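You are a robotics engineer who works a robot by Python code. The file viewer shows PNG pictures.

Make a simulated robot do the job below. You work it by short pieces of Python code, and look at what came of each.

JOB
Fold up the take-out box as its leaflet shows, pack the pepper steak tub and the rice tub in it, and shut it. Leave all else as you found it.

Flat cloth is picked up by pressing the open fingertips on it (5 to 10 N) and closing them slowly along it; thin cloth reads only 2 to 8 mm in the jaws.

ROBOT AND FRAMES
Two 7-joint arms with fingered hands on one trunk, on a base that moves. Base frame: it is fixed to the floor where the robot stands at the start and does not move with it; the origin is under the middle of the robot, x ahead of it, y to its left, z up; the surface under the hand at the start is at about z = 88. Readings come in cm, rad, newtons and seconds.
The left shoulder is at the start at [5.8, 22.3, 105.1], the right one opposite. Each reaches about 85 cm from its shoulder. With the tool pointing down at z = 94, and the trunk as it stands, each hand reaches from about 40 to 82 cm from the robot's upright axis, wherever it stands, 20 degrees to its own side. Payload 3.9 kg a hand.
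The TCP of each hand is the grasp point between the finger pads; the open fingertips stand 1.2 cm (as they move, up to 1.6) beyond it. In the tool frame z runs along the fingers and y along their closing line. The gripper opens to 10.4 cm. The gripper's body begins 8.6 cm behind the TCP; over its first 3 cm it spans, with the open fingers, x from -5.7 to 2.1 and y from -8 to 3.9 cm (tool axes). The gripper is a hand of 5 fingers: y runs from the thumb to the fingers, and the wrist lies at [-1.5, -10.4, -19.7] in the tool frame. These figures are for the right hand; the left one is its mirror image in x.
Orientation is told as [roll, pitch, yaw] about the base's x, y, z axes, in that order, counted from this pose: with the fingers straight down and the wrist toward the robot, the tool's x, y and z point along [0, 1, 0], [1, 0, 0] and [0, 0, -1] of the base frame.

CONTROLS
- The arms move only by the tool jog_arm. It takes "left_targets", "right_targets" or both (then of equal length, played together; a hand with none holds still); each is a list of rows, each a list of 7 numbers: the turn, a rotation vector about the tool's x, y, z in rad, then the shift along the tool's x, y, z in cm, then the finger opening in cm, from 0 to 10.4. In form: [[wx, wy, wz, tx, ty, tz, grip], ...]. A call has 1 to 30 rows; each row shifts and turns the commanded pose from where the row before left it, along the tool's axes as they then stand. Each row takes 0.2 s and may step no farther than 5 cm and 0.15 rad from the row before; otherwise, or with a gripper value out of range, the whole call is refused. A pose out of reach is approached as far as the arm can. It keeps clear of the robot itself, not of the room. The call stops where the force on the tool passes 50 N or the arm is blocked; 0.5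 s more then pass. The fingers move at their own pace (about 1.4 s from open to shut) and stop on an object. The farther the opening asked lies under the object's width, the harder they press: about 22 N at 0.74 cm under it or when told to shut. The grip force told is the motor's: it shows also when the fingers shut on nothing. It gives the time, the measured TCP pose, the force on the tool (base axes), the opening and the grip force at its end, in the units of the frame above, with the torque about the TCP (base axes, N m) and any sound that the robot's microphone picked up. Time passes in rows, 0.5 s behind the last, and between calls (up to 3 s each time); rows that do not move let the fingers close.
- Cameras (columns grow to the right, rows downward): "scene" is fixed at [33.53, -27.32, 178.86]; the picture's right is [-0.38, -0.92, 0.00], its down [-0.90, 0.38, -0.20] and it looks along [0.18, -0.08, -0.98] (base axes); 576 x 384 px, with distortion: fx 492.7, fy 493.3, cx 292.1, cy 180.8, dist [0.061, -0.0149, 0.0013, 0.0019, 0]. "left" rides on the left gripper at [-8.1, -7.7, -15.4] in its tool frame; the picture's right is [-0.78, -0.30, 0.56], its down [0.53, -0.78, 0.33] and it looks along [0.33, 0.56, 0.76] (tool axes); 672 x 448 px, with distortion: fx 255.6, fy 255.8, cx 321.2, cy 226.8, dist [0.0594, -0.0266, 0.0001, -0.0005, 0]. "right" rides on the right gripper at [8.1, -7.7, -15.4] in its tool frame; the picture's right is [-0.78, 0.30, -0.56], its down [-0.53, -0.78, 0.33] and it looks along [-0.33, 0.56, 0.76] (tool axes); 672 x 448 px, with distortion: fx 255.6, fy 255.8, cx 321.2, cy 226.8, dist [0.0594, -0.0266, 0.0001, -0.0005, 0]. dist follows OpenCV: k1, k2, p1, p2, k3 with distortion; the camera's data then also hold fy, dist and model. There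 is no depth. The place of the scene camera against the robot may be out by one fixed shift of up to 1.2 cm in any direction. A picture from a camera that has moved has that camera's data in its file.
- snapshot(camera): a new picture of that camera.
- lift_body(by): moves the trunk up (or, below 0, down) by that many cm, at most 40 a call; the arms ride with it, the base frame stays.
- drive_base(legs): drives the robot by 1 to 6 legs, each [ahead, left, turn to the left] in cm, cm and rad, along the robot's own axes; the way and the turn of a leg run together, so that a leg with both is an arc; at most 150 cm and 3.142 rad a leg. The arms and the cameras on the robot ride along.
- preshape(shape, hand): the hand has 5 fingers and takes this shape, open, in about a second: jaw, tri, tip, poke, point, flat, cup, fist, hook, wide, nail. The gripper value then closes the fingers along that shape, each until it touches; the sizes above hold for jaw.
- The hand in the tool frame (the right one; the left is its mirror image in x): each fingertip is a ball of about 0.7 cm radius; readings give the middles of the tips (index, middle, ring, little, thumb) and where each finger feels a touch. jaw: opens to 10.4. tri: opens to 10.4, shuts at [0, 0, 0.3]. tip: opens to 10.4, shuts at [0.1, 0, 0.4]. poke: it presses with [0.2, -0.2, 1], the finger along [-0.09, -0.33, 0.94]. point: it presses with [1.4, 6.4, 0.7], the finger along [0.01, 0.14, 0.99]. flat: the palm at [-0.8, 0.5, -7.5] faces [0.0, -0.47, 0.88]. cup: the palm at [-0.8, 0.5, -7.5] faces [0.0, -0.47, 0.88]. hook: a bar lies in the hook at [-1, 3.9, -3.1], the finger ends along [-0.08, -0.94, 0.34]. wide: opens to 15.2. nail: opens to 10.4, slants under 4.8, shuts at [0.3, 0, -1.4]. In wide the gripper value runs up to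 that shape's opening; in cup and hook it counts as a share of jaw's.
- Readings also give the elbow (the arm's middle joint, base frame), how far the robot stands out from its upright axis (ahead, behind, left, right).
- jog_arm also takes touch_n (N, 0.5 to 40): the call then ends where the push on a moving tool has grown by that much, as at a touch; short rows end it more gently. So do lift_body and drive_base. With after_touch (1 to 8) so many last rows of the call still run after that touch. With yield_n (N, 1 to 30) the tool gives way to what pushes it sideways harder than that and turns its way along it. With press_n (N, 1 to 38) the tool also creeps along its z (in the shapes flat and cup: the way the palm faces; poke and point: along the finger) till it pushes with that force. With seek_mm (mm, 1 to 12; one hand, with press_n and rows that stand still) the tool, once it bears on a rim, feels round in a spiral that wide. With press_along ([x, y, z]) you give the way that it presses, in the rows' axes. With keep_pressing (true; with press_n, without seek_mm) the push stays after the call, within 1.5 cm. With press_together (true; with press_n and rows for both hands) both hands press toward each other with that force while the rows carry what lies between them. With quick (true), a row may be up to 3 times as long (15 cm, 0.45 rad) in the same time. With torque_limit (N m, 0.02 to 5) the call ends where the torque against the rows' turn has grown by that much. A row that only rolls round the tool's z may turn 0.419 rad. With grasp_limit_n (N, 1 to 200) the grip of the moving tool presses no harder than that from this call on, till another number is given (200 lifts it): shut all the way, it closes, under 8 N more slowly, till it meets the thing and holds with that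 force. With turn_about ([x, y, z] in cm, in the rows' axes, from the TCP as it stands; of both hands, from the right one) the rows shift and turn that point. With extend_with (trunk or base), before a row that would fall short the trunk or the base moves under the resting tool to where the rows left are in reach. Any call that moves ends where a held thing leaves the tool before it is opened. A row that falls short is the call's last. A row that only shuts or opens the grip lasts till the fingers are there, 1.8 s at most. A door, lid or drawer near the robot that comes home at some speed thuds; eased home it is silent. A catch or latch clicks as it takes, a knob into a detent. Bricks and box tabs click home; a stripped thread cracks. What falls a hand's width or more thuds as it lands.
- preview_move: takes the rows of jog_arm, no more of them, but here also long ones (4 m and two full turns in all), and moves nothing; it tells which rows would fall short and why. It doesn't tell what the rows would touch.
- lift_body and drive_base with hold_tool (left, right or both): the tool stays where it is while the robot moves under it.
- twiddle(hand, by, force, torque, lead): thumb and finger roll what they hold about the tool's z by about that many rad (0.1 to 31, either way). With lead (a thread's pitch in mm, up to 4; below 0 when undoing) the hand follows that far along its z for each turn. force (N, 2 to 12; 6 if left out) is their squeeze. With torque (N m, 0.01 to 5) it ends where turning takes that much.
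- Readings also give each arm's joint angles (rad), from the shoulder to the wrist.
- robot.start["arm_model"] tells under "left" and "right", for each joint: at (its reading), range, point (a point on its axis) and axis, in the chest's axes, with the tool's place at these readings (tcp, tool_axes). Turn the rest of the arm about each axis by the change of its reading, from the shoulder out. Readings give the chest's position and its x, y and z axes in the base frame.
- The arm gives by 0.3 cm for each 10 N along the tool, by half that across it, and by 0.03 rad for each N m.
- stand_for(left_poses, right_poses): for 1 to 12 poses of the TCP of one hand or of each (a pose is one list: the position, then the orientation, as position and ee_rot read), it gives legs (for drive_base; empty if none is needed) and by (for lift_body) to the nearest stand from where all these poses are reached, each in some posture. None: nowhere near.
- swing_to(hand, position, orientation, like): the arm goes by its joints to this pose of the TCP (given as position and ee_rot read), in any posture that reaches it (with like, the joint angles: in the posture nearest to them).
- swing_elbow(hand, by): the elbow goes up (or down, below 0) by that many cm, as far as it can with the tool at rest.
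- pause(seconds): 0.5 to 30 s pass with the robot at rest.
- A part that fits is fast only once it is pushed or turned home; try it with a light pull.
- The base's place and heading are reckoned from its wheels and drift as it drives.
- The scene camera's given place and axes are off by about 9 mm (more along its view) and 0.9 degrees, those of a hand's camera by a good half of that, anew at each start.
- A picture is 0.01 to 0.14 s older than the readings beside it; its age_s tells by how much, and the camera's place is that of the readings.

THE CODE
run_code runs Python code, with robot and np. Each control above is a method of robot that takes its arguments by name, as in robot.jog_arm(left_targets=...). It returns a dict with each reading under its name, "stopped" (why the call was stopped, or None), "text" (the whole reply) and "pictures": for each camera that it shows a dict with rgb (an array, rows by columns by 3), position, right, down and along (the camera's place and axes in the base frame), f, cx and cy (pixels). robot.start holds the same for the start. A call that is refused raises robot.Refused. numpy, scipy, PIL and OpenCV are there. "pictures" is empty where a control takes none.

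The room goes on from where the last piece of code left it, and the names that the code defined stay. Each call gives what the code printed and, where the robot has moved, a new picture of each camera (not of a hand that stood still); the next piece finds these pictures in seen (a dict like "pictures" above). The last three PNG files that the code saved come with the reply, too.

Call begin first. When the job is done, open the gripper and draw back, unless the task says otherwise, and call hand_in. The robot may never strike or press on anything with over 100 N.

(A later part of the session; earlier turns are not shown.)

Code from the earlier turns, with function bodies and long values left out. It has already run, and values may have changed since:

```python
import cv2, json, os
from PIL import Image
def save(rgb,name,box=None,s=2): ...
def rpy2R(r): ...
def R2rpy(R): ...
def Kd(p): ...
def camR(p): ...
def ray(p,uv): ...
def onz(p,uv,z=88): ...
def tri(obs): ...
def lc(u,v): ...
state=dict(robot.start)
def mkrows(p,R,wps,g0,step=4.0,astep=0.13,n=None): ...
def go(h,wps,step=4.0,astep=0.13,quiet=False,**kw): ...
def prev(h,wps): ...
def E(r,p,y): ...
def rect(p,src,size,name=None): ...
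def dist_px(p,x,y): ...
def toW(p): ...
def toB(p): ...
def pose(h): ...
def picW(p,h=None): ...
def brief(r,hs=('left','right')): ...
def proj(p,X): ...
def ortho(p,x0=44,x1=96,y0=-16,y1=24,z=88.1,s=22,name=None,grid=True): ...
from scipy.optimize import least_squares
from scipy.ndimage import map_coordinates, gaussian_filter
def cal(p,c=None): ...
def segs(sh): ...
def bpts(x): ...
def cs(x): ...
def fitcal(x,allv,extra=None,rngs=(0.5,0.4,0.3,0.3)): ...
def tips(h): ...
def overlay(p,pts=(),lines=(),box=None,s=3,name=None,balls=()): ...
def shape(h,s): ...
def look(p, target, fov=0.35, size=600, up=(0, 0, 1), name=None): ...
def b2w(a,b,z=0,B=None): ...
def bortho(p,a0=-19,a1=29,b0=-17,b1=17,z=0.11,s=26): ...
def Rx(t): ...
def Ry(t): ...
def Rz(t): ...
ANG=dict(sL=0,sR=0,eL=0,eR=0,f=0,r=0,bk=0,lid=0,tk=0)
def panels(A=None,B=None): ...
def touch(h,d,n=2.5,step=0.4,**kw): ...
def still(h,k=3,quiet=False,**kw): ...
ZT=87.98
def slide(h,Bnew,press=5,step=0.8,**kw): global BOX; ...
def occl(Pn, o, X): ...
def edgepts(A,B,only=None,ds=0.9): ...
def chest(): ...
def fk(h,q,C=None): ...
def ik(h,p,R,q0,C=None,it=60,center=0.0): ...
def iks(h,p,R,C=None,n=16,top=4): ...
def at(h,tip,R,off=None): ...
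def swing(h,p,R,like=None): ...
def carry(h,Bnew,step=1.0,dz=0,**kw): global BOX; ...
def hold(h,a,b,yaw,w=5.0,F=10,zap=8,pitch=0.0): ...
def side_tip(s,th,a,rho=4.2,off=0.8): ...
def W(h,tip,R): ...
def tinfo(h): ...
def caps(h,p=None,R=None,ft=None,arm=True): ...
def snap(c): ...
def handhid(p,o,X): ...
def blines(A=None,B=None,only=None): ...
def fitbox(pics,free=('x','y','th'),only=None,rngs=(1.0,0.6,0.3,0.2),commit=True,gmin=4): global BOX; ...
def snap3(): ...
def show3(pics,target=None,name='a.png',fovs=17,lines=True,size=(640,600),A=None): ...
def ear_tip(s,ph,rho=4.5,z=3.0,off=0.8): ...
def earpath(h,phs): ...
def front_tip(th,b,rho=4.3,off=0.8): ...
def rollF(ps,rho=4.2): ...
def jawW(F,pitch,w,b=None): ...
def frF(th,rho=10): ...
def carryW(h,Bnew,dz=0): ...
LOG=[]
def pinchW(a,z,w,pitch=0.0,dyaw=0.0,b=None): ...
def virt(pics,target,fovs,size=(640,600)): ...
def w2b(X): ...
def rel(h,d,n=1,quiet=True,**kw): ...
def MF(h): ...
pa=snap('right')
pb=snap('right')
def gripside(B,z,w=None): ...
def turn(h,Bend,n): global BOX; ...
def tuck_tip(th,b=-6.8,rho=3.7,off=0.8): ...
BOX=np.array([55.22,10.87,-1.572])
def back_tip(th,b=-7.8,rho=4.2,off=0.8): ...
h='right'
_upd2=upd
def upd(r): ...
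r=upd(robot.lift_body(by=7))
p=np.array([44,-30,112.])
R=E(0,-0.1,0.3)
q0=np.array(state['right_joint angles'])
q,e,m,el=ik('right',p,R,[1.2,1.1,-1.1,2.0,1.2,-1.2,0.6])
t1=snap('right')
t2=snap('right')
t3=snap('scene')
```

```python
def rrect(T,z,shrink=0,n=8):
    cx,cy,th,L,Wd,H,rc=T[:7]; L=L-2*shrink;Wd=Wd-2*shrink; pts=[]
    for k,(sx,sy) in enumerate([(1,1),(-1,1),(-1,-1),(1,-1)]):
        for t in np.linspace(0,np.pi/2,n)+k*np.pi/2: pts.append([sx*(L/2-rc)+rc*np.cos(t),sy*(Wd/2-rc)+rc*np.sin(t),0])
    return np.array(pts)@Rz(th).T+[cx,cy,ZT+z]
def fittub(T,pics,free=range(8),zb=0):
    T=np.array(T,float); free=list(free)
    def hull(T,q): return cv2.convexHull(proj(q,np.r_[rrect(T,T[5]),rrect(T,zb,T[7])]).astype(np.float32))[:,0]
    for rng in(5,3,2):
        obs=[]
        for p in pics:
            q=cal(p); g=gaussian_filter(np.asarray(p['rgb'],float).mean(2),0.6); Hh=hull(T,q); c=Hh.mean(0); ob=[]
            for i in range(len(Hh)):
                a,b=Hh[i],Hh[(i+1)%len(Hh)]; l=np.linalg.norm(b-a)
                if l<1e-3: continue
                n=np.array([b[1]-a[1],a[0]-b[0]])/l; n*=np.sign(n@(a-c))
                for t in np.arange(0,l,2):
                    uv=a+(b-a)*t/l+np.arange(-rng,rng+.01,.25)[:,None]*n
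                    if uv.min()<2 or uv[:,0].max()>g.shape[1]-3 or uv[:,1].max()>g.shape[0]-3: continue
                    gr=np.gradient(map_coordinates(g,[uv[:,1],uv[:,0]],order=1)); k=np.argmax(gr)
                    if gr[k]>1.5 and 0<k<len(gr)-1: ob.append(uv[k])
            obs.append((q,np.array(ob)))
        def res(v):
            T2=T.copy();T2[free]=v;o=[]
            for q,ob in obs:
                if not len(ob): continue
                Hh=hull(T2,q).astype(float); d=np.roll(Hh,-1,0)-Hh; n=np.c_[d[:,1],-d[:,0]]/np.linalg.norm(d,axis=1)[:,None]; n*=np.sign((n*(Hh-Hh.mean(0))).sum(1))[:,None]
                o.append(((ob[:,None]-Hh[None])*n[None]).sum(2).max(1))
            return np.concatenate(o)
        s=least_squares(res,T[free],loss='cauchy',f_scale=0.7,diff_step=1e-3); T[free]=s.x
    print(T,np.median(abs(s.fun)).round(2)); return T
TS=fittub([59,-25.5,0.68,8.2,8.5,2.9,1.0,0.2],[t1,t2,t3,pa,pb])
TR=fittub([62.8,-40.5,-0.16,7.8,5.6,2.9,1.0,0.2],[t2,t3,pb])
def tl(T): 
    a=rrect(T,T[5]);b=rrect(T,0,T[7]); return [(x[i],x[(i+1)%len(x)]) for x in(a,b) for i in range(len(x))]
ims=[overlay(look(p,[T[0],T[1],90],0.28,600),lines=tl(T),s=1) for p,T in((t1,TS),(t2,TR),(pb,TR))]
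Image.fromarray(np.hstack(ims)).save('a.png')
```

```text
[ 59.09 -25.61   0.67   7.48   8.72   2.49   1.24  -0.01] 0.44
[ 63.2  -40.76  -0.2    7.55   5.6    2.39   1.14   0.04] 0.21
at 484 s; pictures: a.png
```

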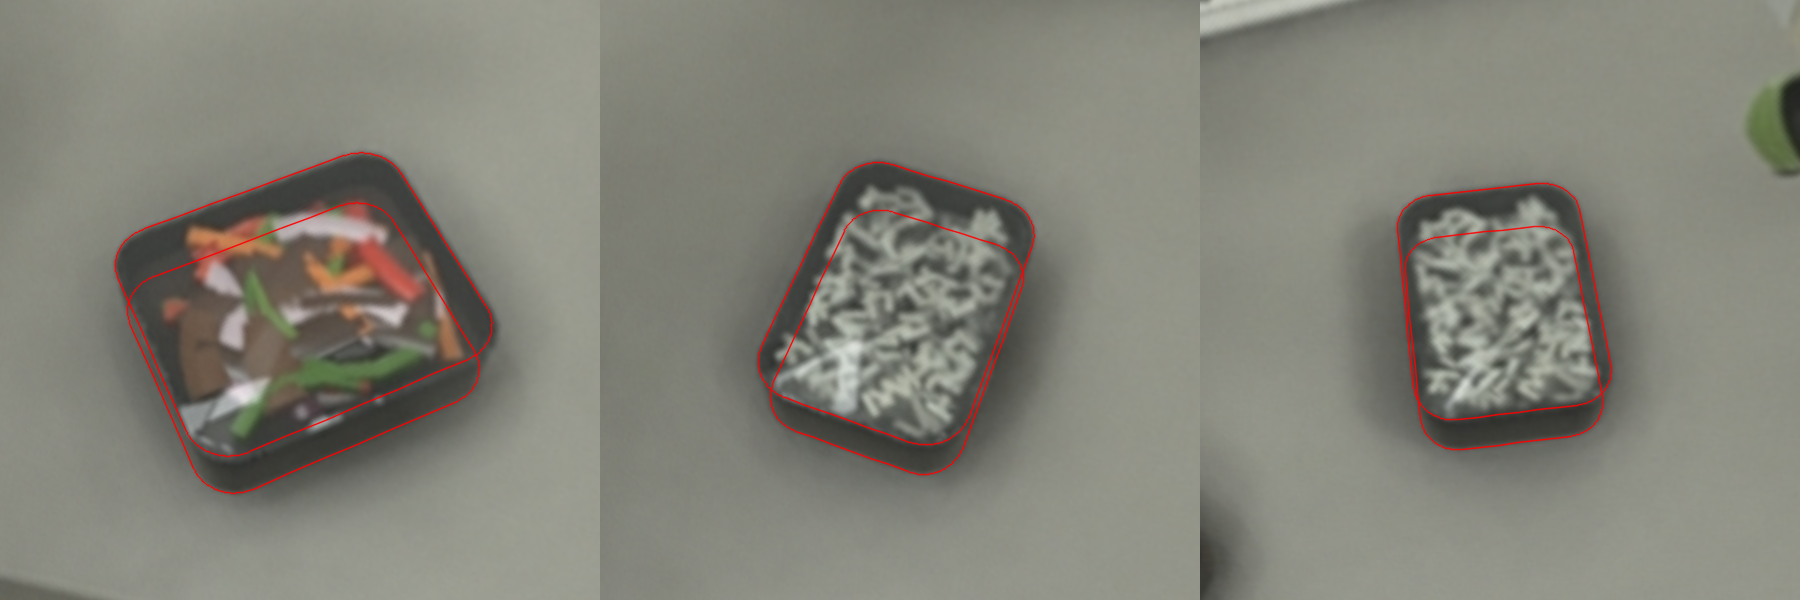

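```python
pics=snap3(); fitbox(pics,free=('x','y','th','bk','lid','tk'),rngs=(0.8,0.4,0.2))
RG=E(0,0,TS[2]-np.pi/2); pg=np.array([TS[0],TS[1],ZT+1.75])+RG@[0.4,0,0]
RPL=E(0,0,BOX[2]+np.pi/2); ppl=b2w(1.6,2.2,1.75+0.16)+RPL@[0.4,0,0]
go(h,[([58,-34,108],E(0,0,-0.2))],quiet=True)
prev(h,[(pg+[0,-2,14],RG),(pg,),(pg+[0,-2,21],),(ppl+[0,0,21],RPL),(ppl,)])
go(h,[(pg+[0,-2,14],RG,10.4),(pg+[0,0,5],RG)],step=2.5); print(state['right_joint angles'],toW(state['right_elbow']))
pr=snap('right'); overlay(pr,lines=tl(TS),balls=tips(h),box=(200,120,520,440),s=3,name='a.png');
```

```text
fit [60.79, 6.546, -1.544] {'bk': 49, 'lid': 8, 'tk': 80} n 744 med 0.43
every row is in reach
right fingertips at the last pose, as now bent (base frame): [[68.0, -15.7, 89.4], [67.5, -17.3, 89.3], [66.8, -18.9, 89.7], [66.1, -20.2, 91.6], [56.9, -11.9, 89.6]]
t=493.9 stop=None
 right p=[ 59.21 -25.28  94.72] rpy=[-0.01 -0.   -0.91] F=[0.91 0.17 0.9 ] w=9.67 gf=0.1
[1.166, 0.543, -1.26, 1.353, 0.565, -1.634, 1.628] [ 28.29 -37.15 115.08]
at 494 s; pictures: scene, right, a.png
```

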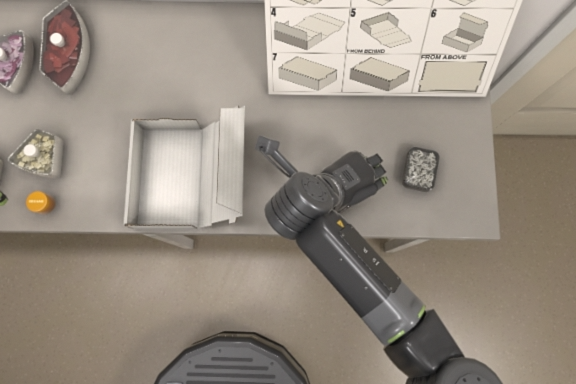

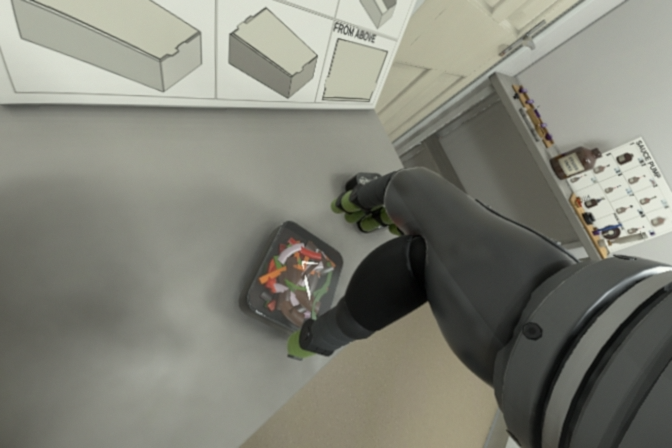

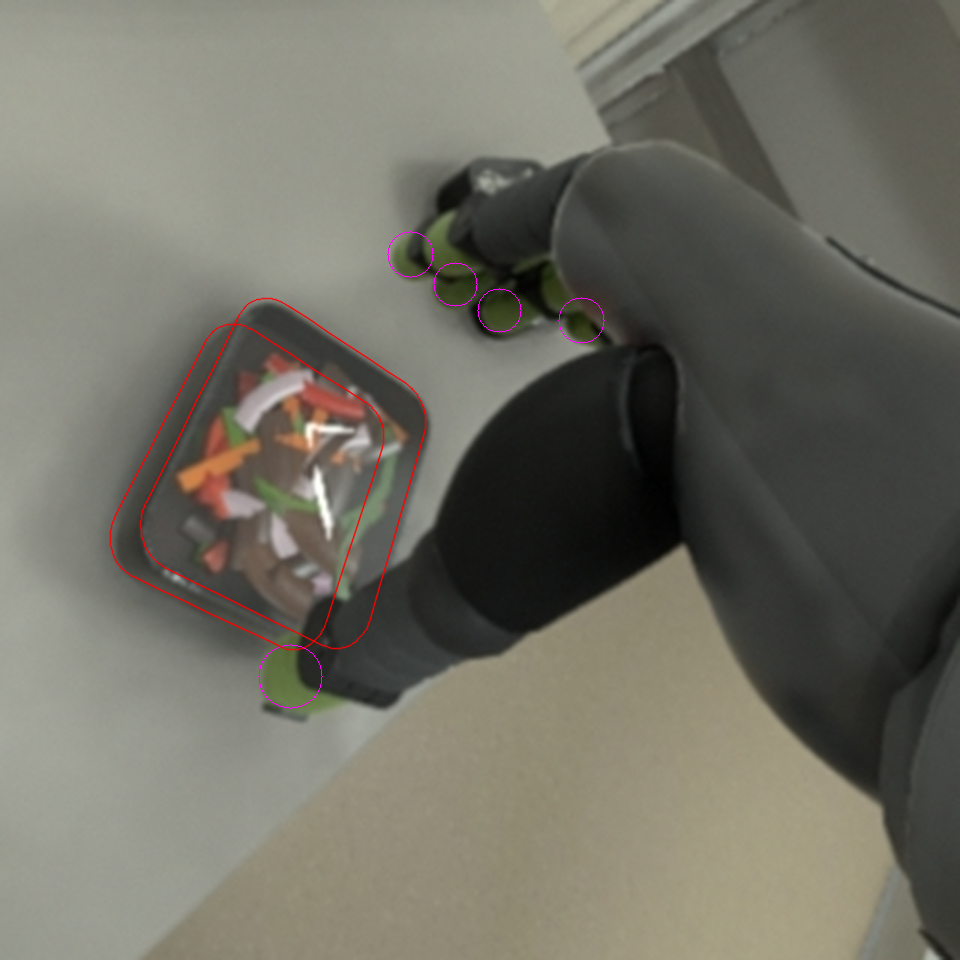

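```python
print(state['right_fingertips'])
go(h,[(None,None,8.0)],quiet=True); print(state['right_width'],state['right_fingertips'])
go(h,[(None,None,10.4)],quiet=True); still(h,3,quiet=True); print(state['right_width'],state['right_fingertips'])
```

```text
[[0.61, 5.84, 0.33], [-1.17, 5.97, 0.35], [-2.75, 5.93, 0.04], [-4.27, 5.74, -1.91], [-0.01, -5.93, 0.1]]
7.95 [[0.65, 4.62, 0.44], [-1.1, 4.72, 0.35], [-2.73, 4.8, -0.01], [-4.16, 4.79, -1.52], [0.06, -4.93, 0.34]]
9.85 [[0.55, 5.78, 0.33], [-1.05, 5.88, 0.38], [-2.84, 5.96, 0.02], [-4.17, 5.56, -1.82], [-0.02, -5.89, 0.18]]
at 503 s; pictures: scene
```

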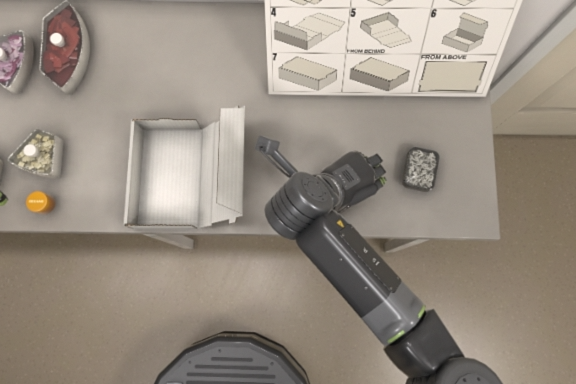

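```python
r=go(h,[(pg,RG)],step=0.6,touch_n=4)
if not r['stopped']:
    go(h,[(None,None,7.5)],grasp_limit_n=12,quiet=True); r=still(h,4)
    r=go(h,[(pg+[0,0,2.5],)],step=0.6); r=upd(robot.pause(seconds=1.0)); brief(r,(h,))
    pr=snap('right'); save(pr['rgb'],'a.png',(200,120,520,440),3)
```

```text
t=505.6 stop=None
 right p=[ 59.57 -25.3   89.59] rpy=[ 0.   0.  -0.9] F=[-0.32 -0.03 -0.2 ] w=9.85 gf=0.0
t=507.9 stop=None
 right p=[ 59.52 -25.4   89.61] rpy=[-0.    0.01 -0.9 ] F=[ 0.05 -0.63 -0.4 ] w=8.52 gf=11.8
  | left_mean force: [-0.26, -0.07, -0.15]
  | right_mean force: [-0.01, -0.32, -0.22]
  | right_touch: [[0.66, 4.44, -1.28], [-1.17, 4.5, 0.35], [-2.65, 4.52, 0.01], -, [0.09, -4.31, -0.2]]
t=509.3 stop=None
 right p=[ 59.54 -25.25  92.32] rpy=[ 0.   0.  -0.9] F=[-0.23 -0.97 -1.5 ] w=8.52 gf=12.3
  | right_touch: [[0.67, 4.51, -1.29], [-1.07, 4.53, 0.4], [-2.67, 4.51, 0.14], -, [0.09, -4.3, -0.22]]
t=510.3 stop=None
 right p=[ 59.55 -25.22  92.28] rpy=[ 0.   0.  -0.9] F=[ 0.67  1.49 -0.7 ] w=8.52 gf=11.6
  | left_mean force: [0.04, -0.26, -0.21]
  | right_mean force: [0.4, 0.3, -1.54]
  | right_touch: [[0.69, 4.51, -1.32], [-1.16, 4.52, 0.36], [-2.71, 4.5, 0.13], -, [0.13, -4.3, -0.26]]
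at 510 s; pictures: scene, right, a.png
```

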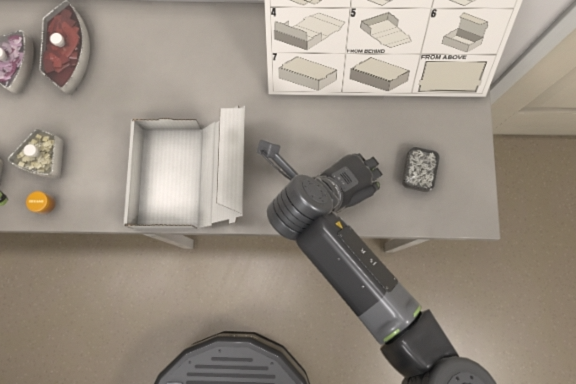

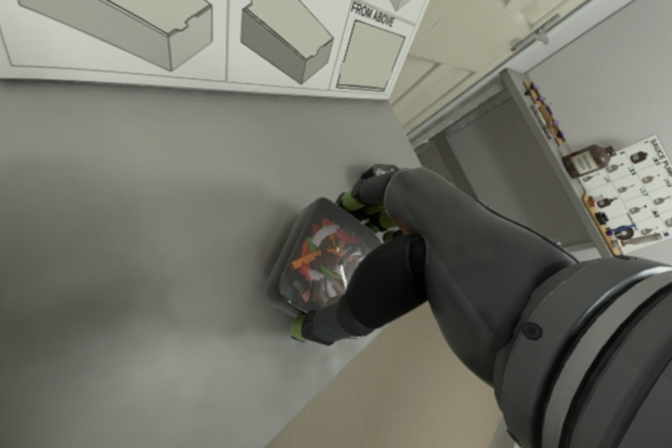

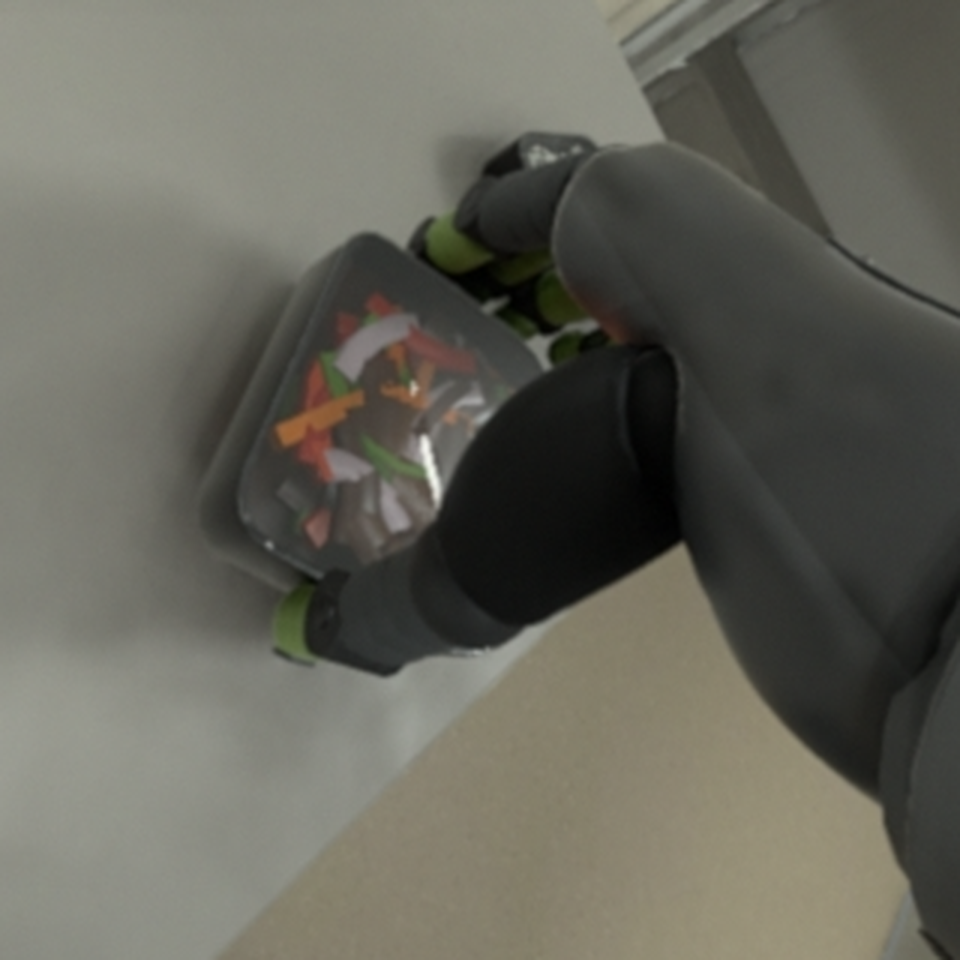

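```python
go('left',[([50,30,104],E(0,-0.4,-0.7))],quiet=True)
r=go(h,[(pg+[0,-2,10],RG),(pg+[0,-2,20.5],E(0,0,-0.4))],step=2)
r=go(h,[(ppl+[0,0,20.5],RPL)],step=2,astep=0.08); print(state['right_joint angles'],toW(state['right_elbow']))
r=go(h,[(ppl+[0,0,8],RPL)],step=1.2,touch_n=5); print(state['right_joint angles'],toW(state['right_elbow']))
ANG.update(bk=55,lid=-2,tk=83); pics=snap3(); fitbox(pics,rngs=(0.6,0.3,0.2)); show3(pics,b2w(2,1,6),fovs=16)
```

```text
t=514.7 stop=None
 right p=[ 59.38 -27.57 110.45] rpy=[-0.  -0.  -0.4] F=[ 0.61 -1.15 -0.9 ] w=8.57 gf=12.0
  | right_touch: [[0.69, 4.52, -1.21], [-1.11, 4.47, 0.38], [-2.74, 4.52, 0.05], -, [-0.07, -4.33, -0.26]]
t=518.8 stop=None
 right p=[ 63.17   5.74 110.38] rpy=[0.01 0.   0.02] F=[ 0.18  0.08 -2.1 ] w=8.68 gf=11.5
  | right_touch: [[0.77, 4.37, -1.28], [-1.12, 4.36, 0.45], [-2.8, 4.42, -0.06], -, [-0.01, -4.45, -0.24]]
[1.478, -0.017, -1.225, 0.984, 0.787, -1.396, 0.918] [ 33.77 -19.4  123.73]
t=524.4 stop=None
 right p=[63.08  5.18 97.71] rpy=[-0.    0.    0.03] F=[ 0.49 -0.12 -0.8 ] w=8.69 gf=12.4
  | right_touch: [[0.73, 4.4, -1.16], [-1.09, 4.37, 0.55], [-2.81, 4.43, 0.07], -, [0.08, -4.38, -0.24]]
[1.3, 0.002, -1.333, 0.977, 0.688, -1.222, 0.99] [ 32.72 -20.28 116.95]
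fit [60.774, 6.462, -1.544] {} n 536 med 0.37
at 524 s; pictures: scene, right, left, a.png
```

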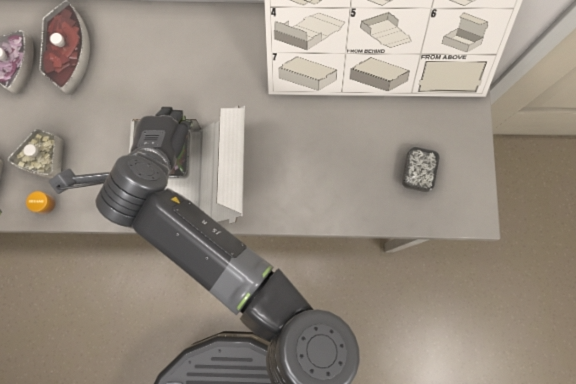

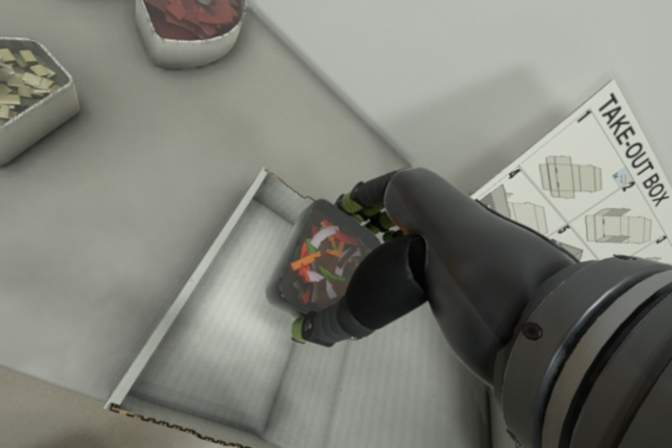

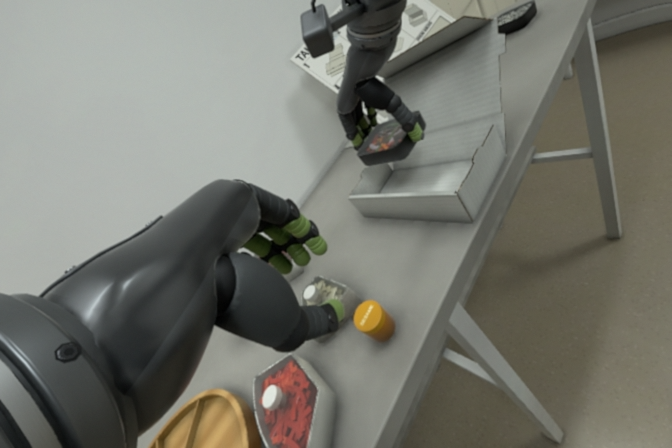

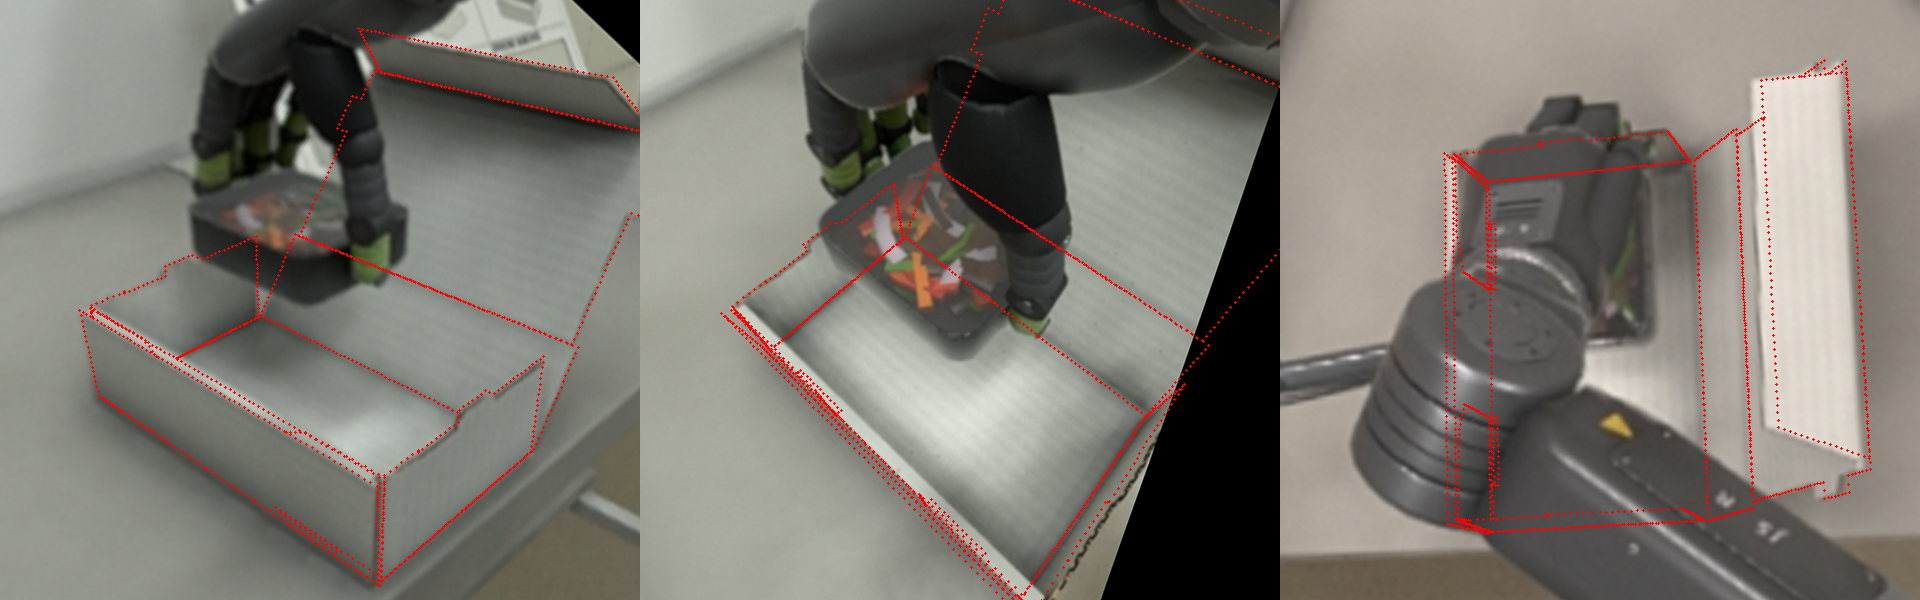

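```python
p,R=pose(h); c=p+R@[-0.4,0,0]
def tl2(T,z0):
    a=rrect(T,z0+T[5]);b=rrect(T,z0,T[7]); return [(x[i],x[(i+1)%len(x)]) for x in(a,b) for i in range(len(x))]
T=TS.copy(); T[:2]=c[:2]; T[2]=R2rpy(R)[2]+np.pi/2
ims=[overlay(look(q,c,f,600),lines=tl2(T,c[2]-1.63-ZT),s=1) for q,f in((pics[0],0.25),(pics[1],0.5))]
Image.fromarray(np.hstack(ims)).save('a.png')
ppl=b2w(1.6,2.2,1.63+0.16)+RPL@[0.4,0,0]
r=go(h,[(ppl+[0,0,1.0],RPL)],step=0.6,touch_n=4)
pics=snap3(); show3(pics,b2w(2,2,4),fovs=13,name='b.png',lines=False)
```

```text
t=528.4 stop=None
 right p=[62.96  5.16 90.95] rpy=[0.   0.   0.03] F=[-0.13 -0.71 -1.1 ] w=8.67 gf=11.9
  | right_touch: [[0.67, 4.46, -1.26], [-1.08, 4.4, 0.57], [-2.9, 4.45, 0.02], -, [0.15, -4.44, -0.17]]
at 528 s; pictures: scene, right, a.png, b.png
```

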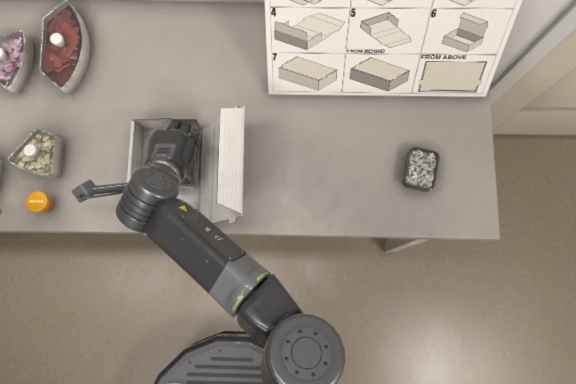

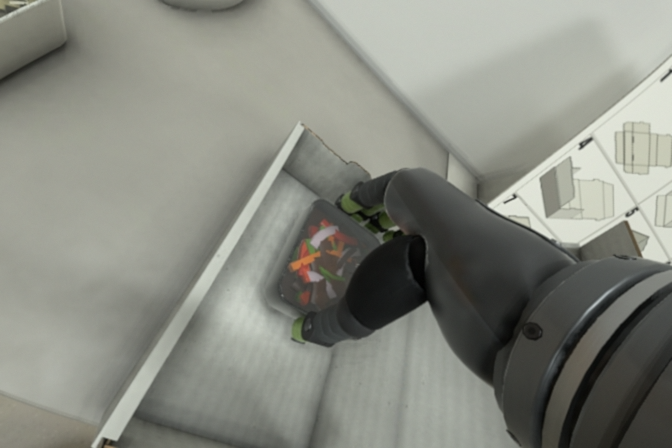

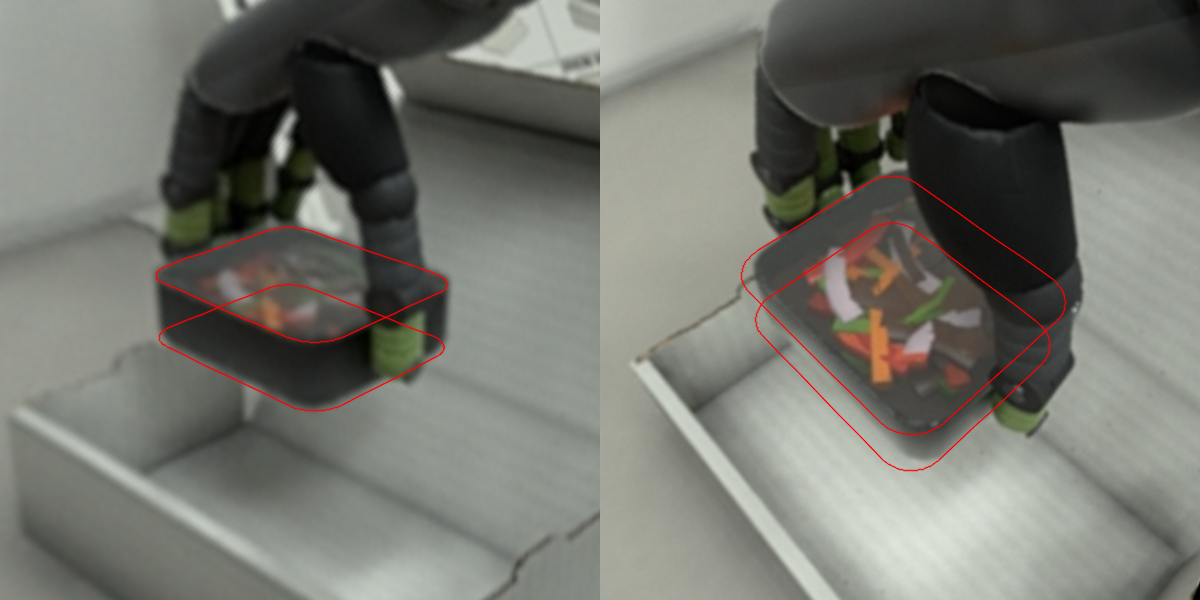

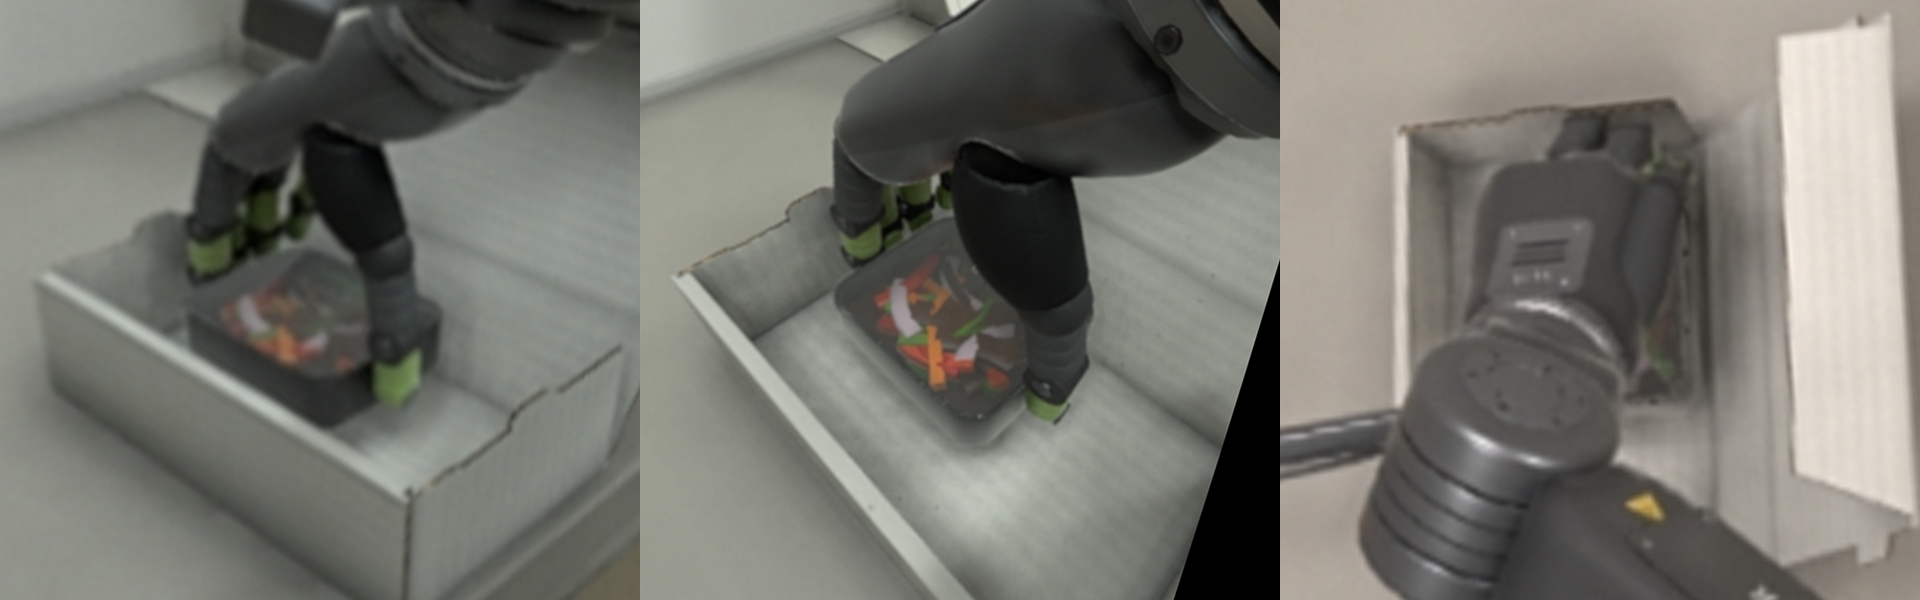

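```python
r=touch(h,[0,0.1,-1.5],n=3,step=0.15); print(w2b(pose(h)[0]))
go(h,[(None,None,9.5)],quiet=True); still(h,3)
p,R=pose(h); r=go(h,[(p+[0,0,3],),(p+[-1,0,7.5],)],step=0.7,touch_n=4)
pics=snap3(); fitbox(pics,rngs=(0.6,0.3,0.2)); show3(pics,b2w(2,2,3),fovs=13,lines=False)
```

```text
t=531.0 stop=stopped in row 11 (right hand): the force on the tool changed by as much as was asked; the commanded pose now lies on the row's line, as far along as the tool got
 right p=[62.98  5.22 89.78] rpy=[0.   0.   0.03] F=[ 0.06  0.35 -1.3 ] w=8.65 gf=12.2
  | right_touch: [[0.75, 4.43, -1.26], [-1.11, 4.42, 0.49], [-2.81, 4.34, -0.02], -, [-0.04, -4.36, -0.2]]
  | stopped in row 11 (right hand): the force on the tool changed by as much as was asked; the commanded pose now lies on the row's line, as far along as the tool got
[1.31 2.17 1.8 ]
t=532.9 stop=None
 right p=[62.99  5.22 89.75] rpy=[0.   0.   0.03] F=[ 0.51  0.33 -0.9 ] w=9.14 gf=0.0
  | left_mean force: [0.16, 0.04, 0.02]
  | right_mean force: [0.09, -0.23, 0.19]
t=536.4 stop=None
 right p=[61.96  5.17 97.25] rpy=[0.   0.   0.03] F=[-0.73 -0.32 -0.5 ] w=9.29 gf=0.1
fit [60.698, 6.516, -1.543] {} n 540 med 0.44
at 536 s; pictures: scene, right, a.png
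```

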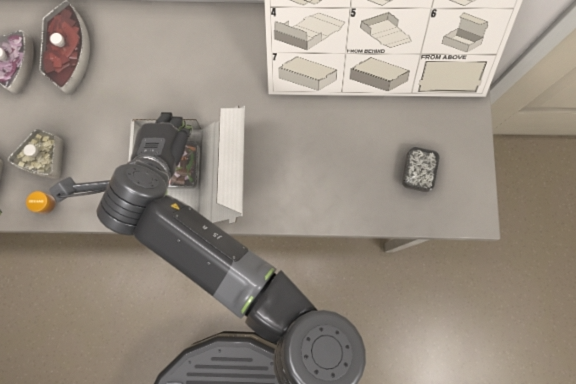

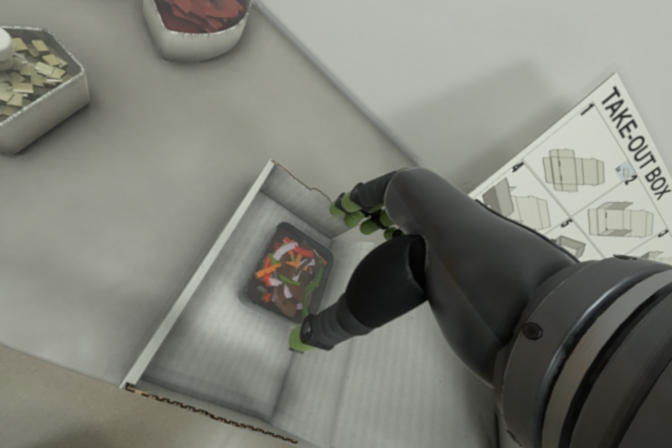

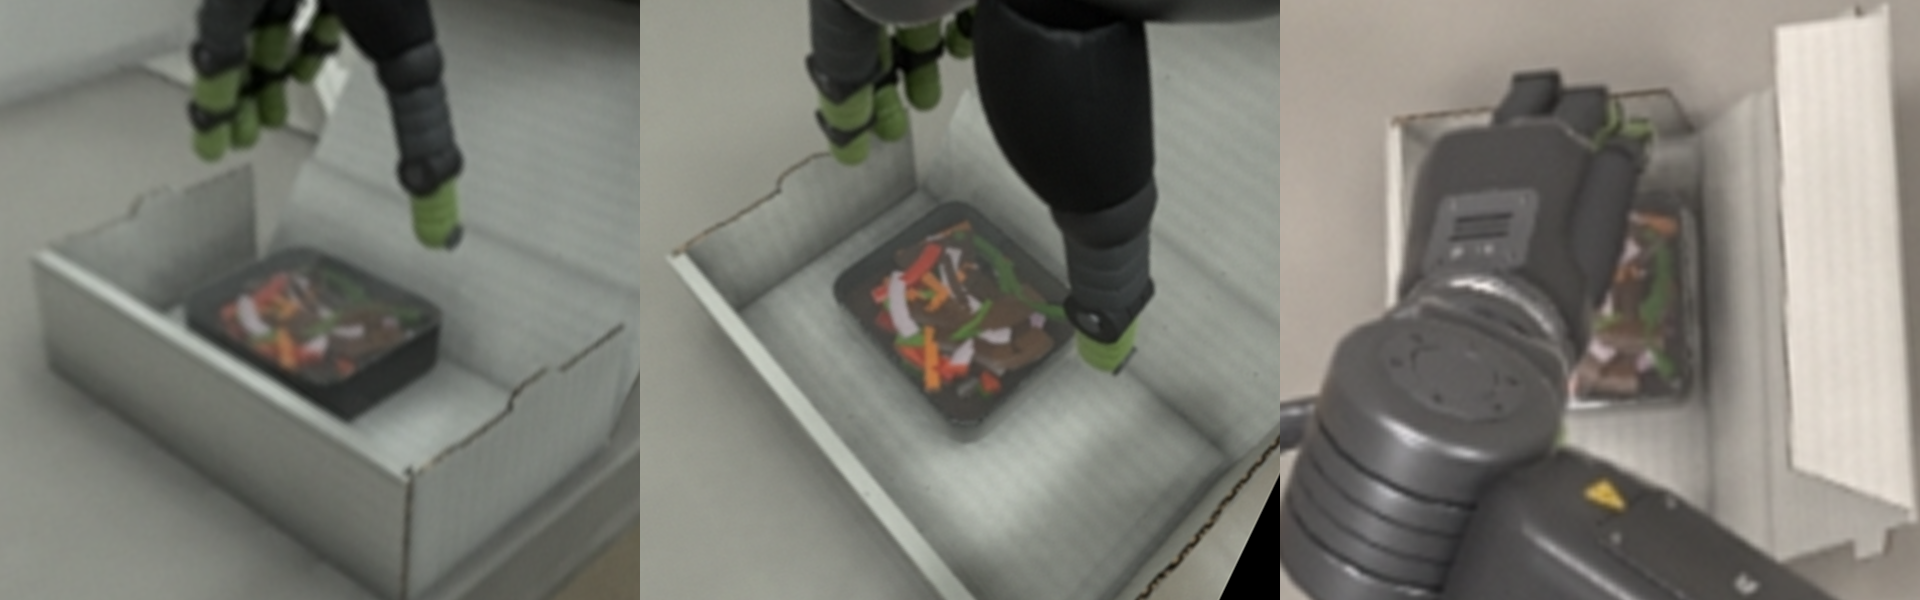

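```python
THB=[0,-5.9,0.2]; RT=E(0,-0.58,BOX[2]+np.pi/2)
def TW(a,b,z): return (at(h,b2w(a,b,z),RT,THB),RT,10.4)
prev(h,[TW(1.7,-4.5,8),TW(1.7,-4,1.5),TW(1.7,0,1.5)])
go(h,[TW(1.7,-4.5,8)],step=1.5,quiet=True); print(state['right_joint angles'],toW(state['right_elbow']))
r=go(h,[TW(1.7,-4,1.5)],step=0.8,touch_n=4)
if not r['stopped']: r=go(h,[TW(1.7,-0.2,1.5)],step=0.3,touch_n=4); print(w2b(tips(h)))
pics=snap3(); fitbox(pics,rngs=(1,0.6,0.3,0.2)); show3(pics,b2w(2,2,3),fovs=13,lines=False)
```

```text
every row is in reach
right fingertips at the last pose, as now bent (base frame): [[69.2, -16.7, 95.6], [68.5, -18.2, 95.6], [67.8, -19.8, 95.9], [66.0, -20.6, 97.0], [60.4, -13.8, 89.6]]
[1.211, 0.175, -1.593, 1.463, -0.03, -1.264, 1.587] [ 31.45 -25.63 114.35]
t=540.9 stop=None
 right p=[61.64  4.7  92.93] rpy=[-0.   -0.58  0.03] F=[-0.27  0.87  0.6 ] w=9.84 gf=0.0
t=544.0 stop=None
 right p=[65.25  4.93 92.84] rpy=[-0.   -0.58  0.03] F=[ 0.05  0.13 -0.9 ] w=9.57 gf=0.0
  | right_touch: [-, -, -, -, [0.0, -5.16, 0.58]]
[[ 1.08  9.65  7.9 ]
 [ 2.8   9.65  7.68]
 [ 4.49  9.48  8.1 ]
 [ 6.17  8.25  9.59]
 [ 1.7  -0.14  1.6 ]]
fit [61.116, 6.294, -1.572] {} n 507 med 0.59
at 546 s; pictures: scene, right, a.png
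```

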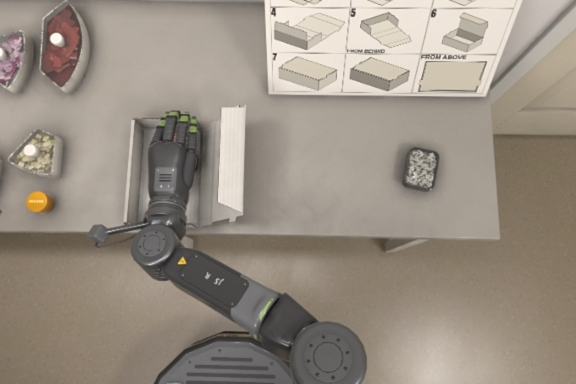

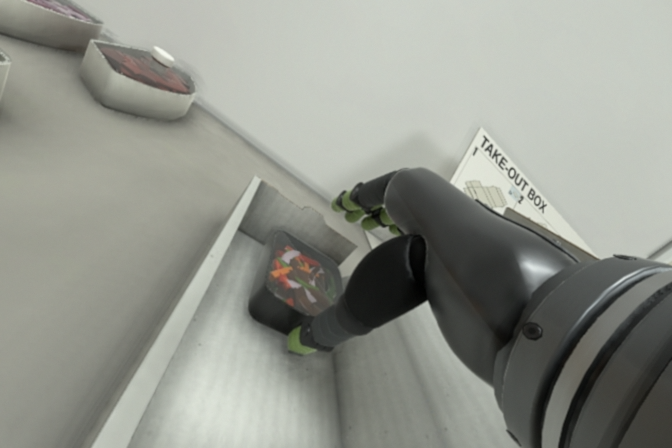

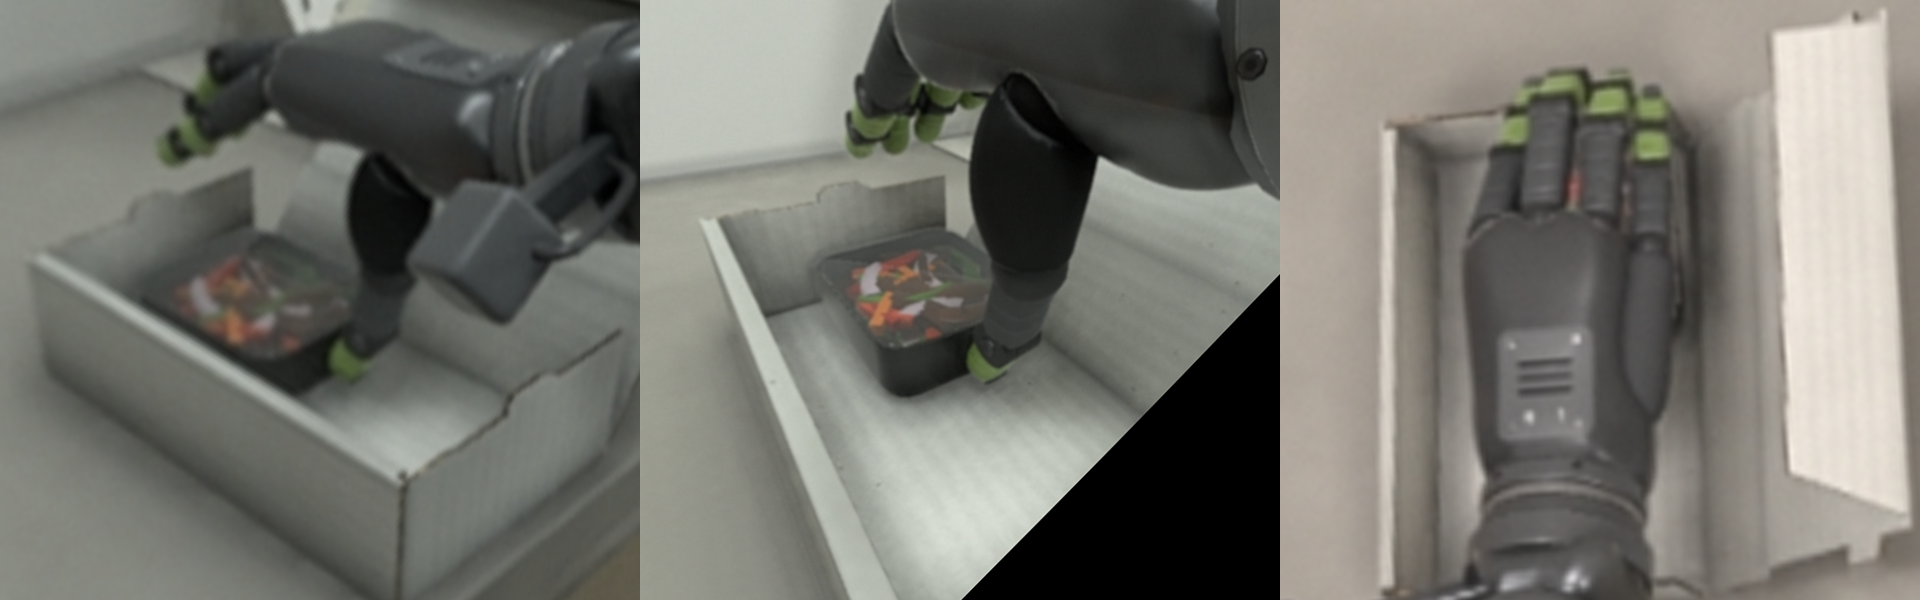

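```python
BOX=np.array([60.75,6.55,-1.544])
go(h,[TW(1.7,-2,1.7),TW(1.2,-3,9)],step=1,quiet=True)
go(h,[([56,5,111],E(0,-0.1,0))],step=2.5,quiet=True)
RG=E(0,0,TR[2]+np.pi/2); pg=np.array([TR[0],TR[1],ZT+1.7])+RG@[0.4,0,0]
prev(h,[([58,-25,111],E(0,0,0.5)),(pg+[0,0,12],RG),(pg,RG)])
go(h,[([58,-25,111],E(0,0,0.5))],step=3,quiet=True)
pics=snap3(); fitbox(pics,free=('x','y','th','bk','lid','tk'),rngs=(0.6,0.3,0.2))
c=b2w(1.7,5,0); TS2=fittub([c[0],c[1],BOX[2],7.5,8.7,2.6,1.2,0],[pics[2]],free=[0,1,2],zb=0.16); print(w2b([*TS2[:2],ZT]),TS2[2]-BOX[2])
overlay(pics[2],lines=tl(TS2)+blines(),box=(110,90,270,240),s=6,name='a.png');
```

```text
right hand would fall short: row 7, 8, 9 (row 7: the arm is stretched; short by 4.3 cm and 0.192 rad; the last pose is in reach with the trunk moved by -25.0 cm; with extend_with the robot looks for a place from which the rows are in reach)
right fingertips at the last pose, as now bent (base frame): [[46.7, -51.1, 89.2], [48.1, -52.1, 89.1], [49.6, -53.0, 89.4], [50.7, -54.2, 91.4], [40.5, -61.2, 89.3]]
fit [60.986, 6.415, -1.548] {'bk': 56, 'lid': -1, 'tk': 84} n 936 med 0.33
[66.01  5.07 -1.55  7.5   8.7   2.6   1.2   0.  ] 0.16
[1.46 4.99 0.  ] -0.0033999259232511125
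at 553 s; pictures: scene, right, a.png
```

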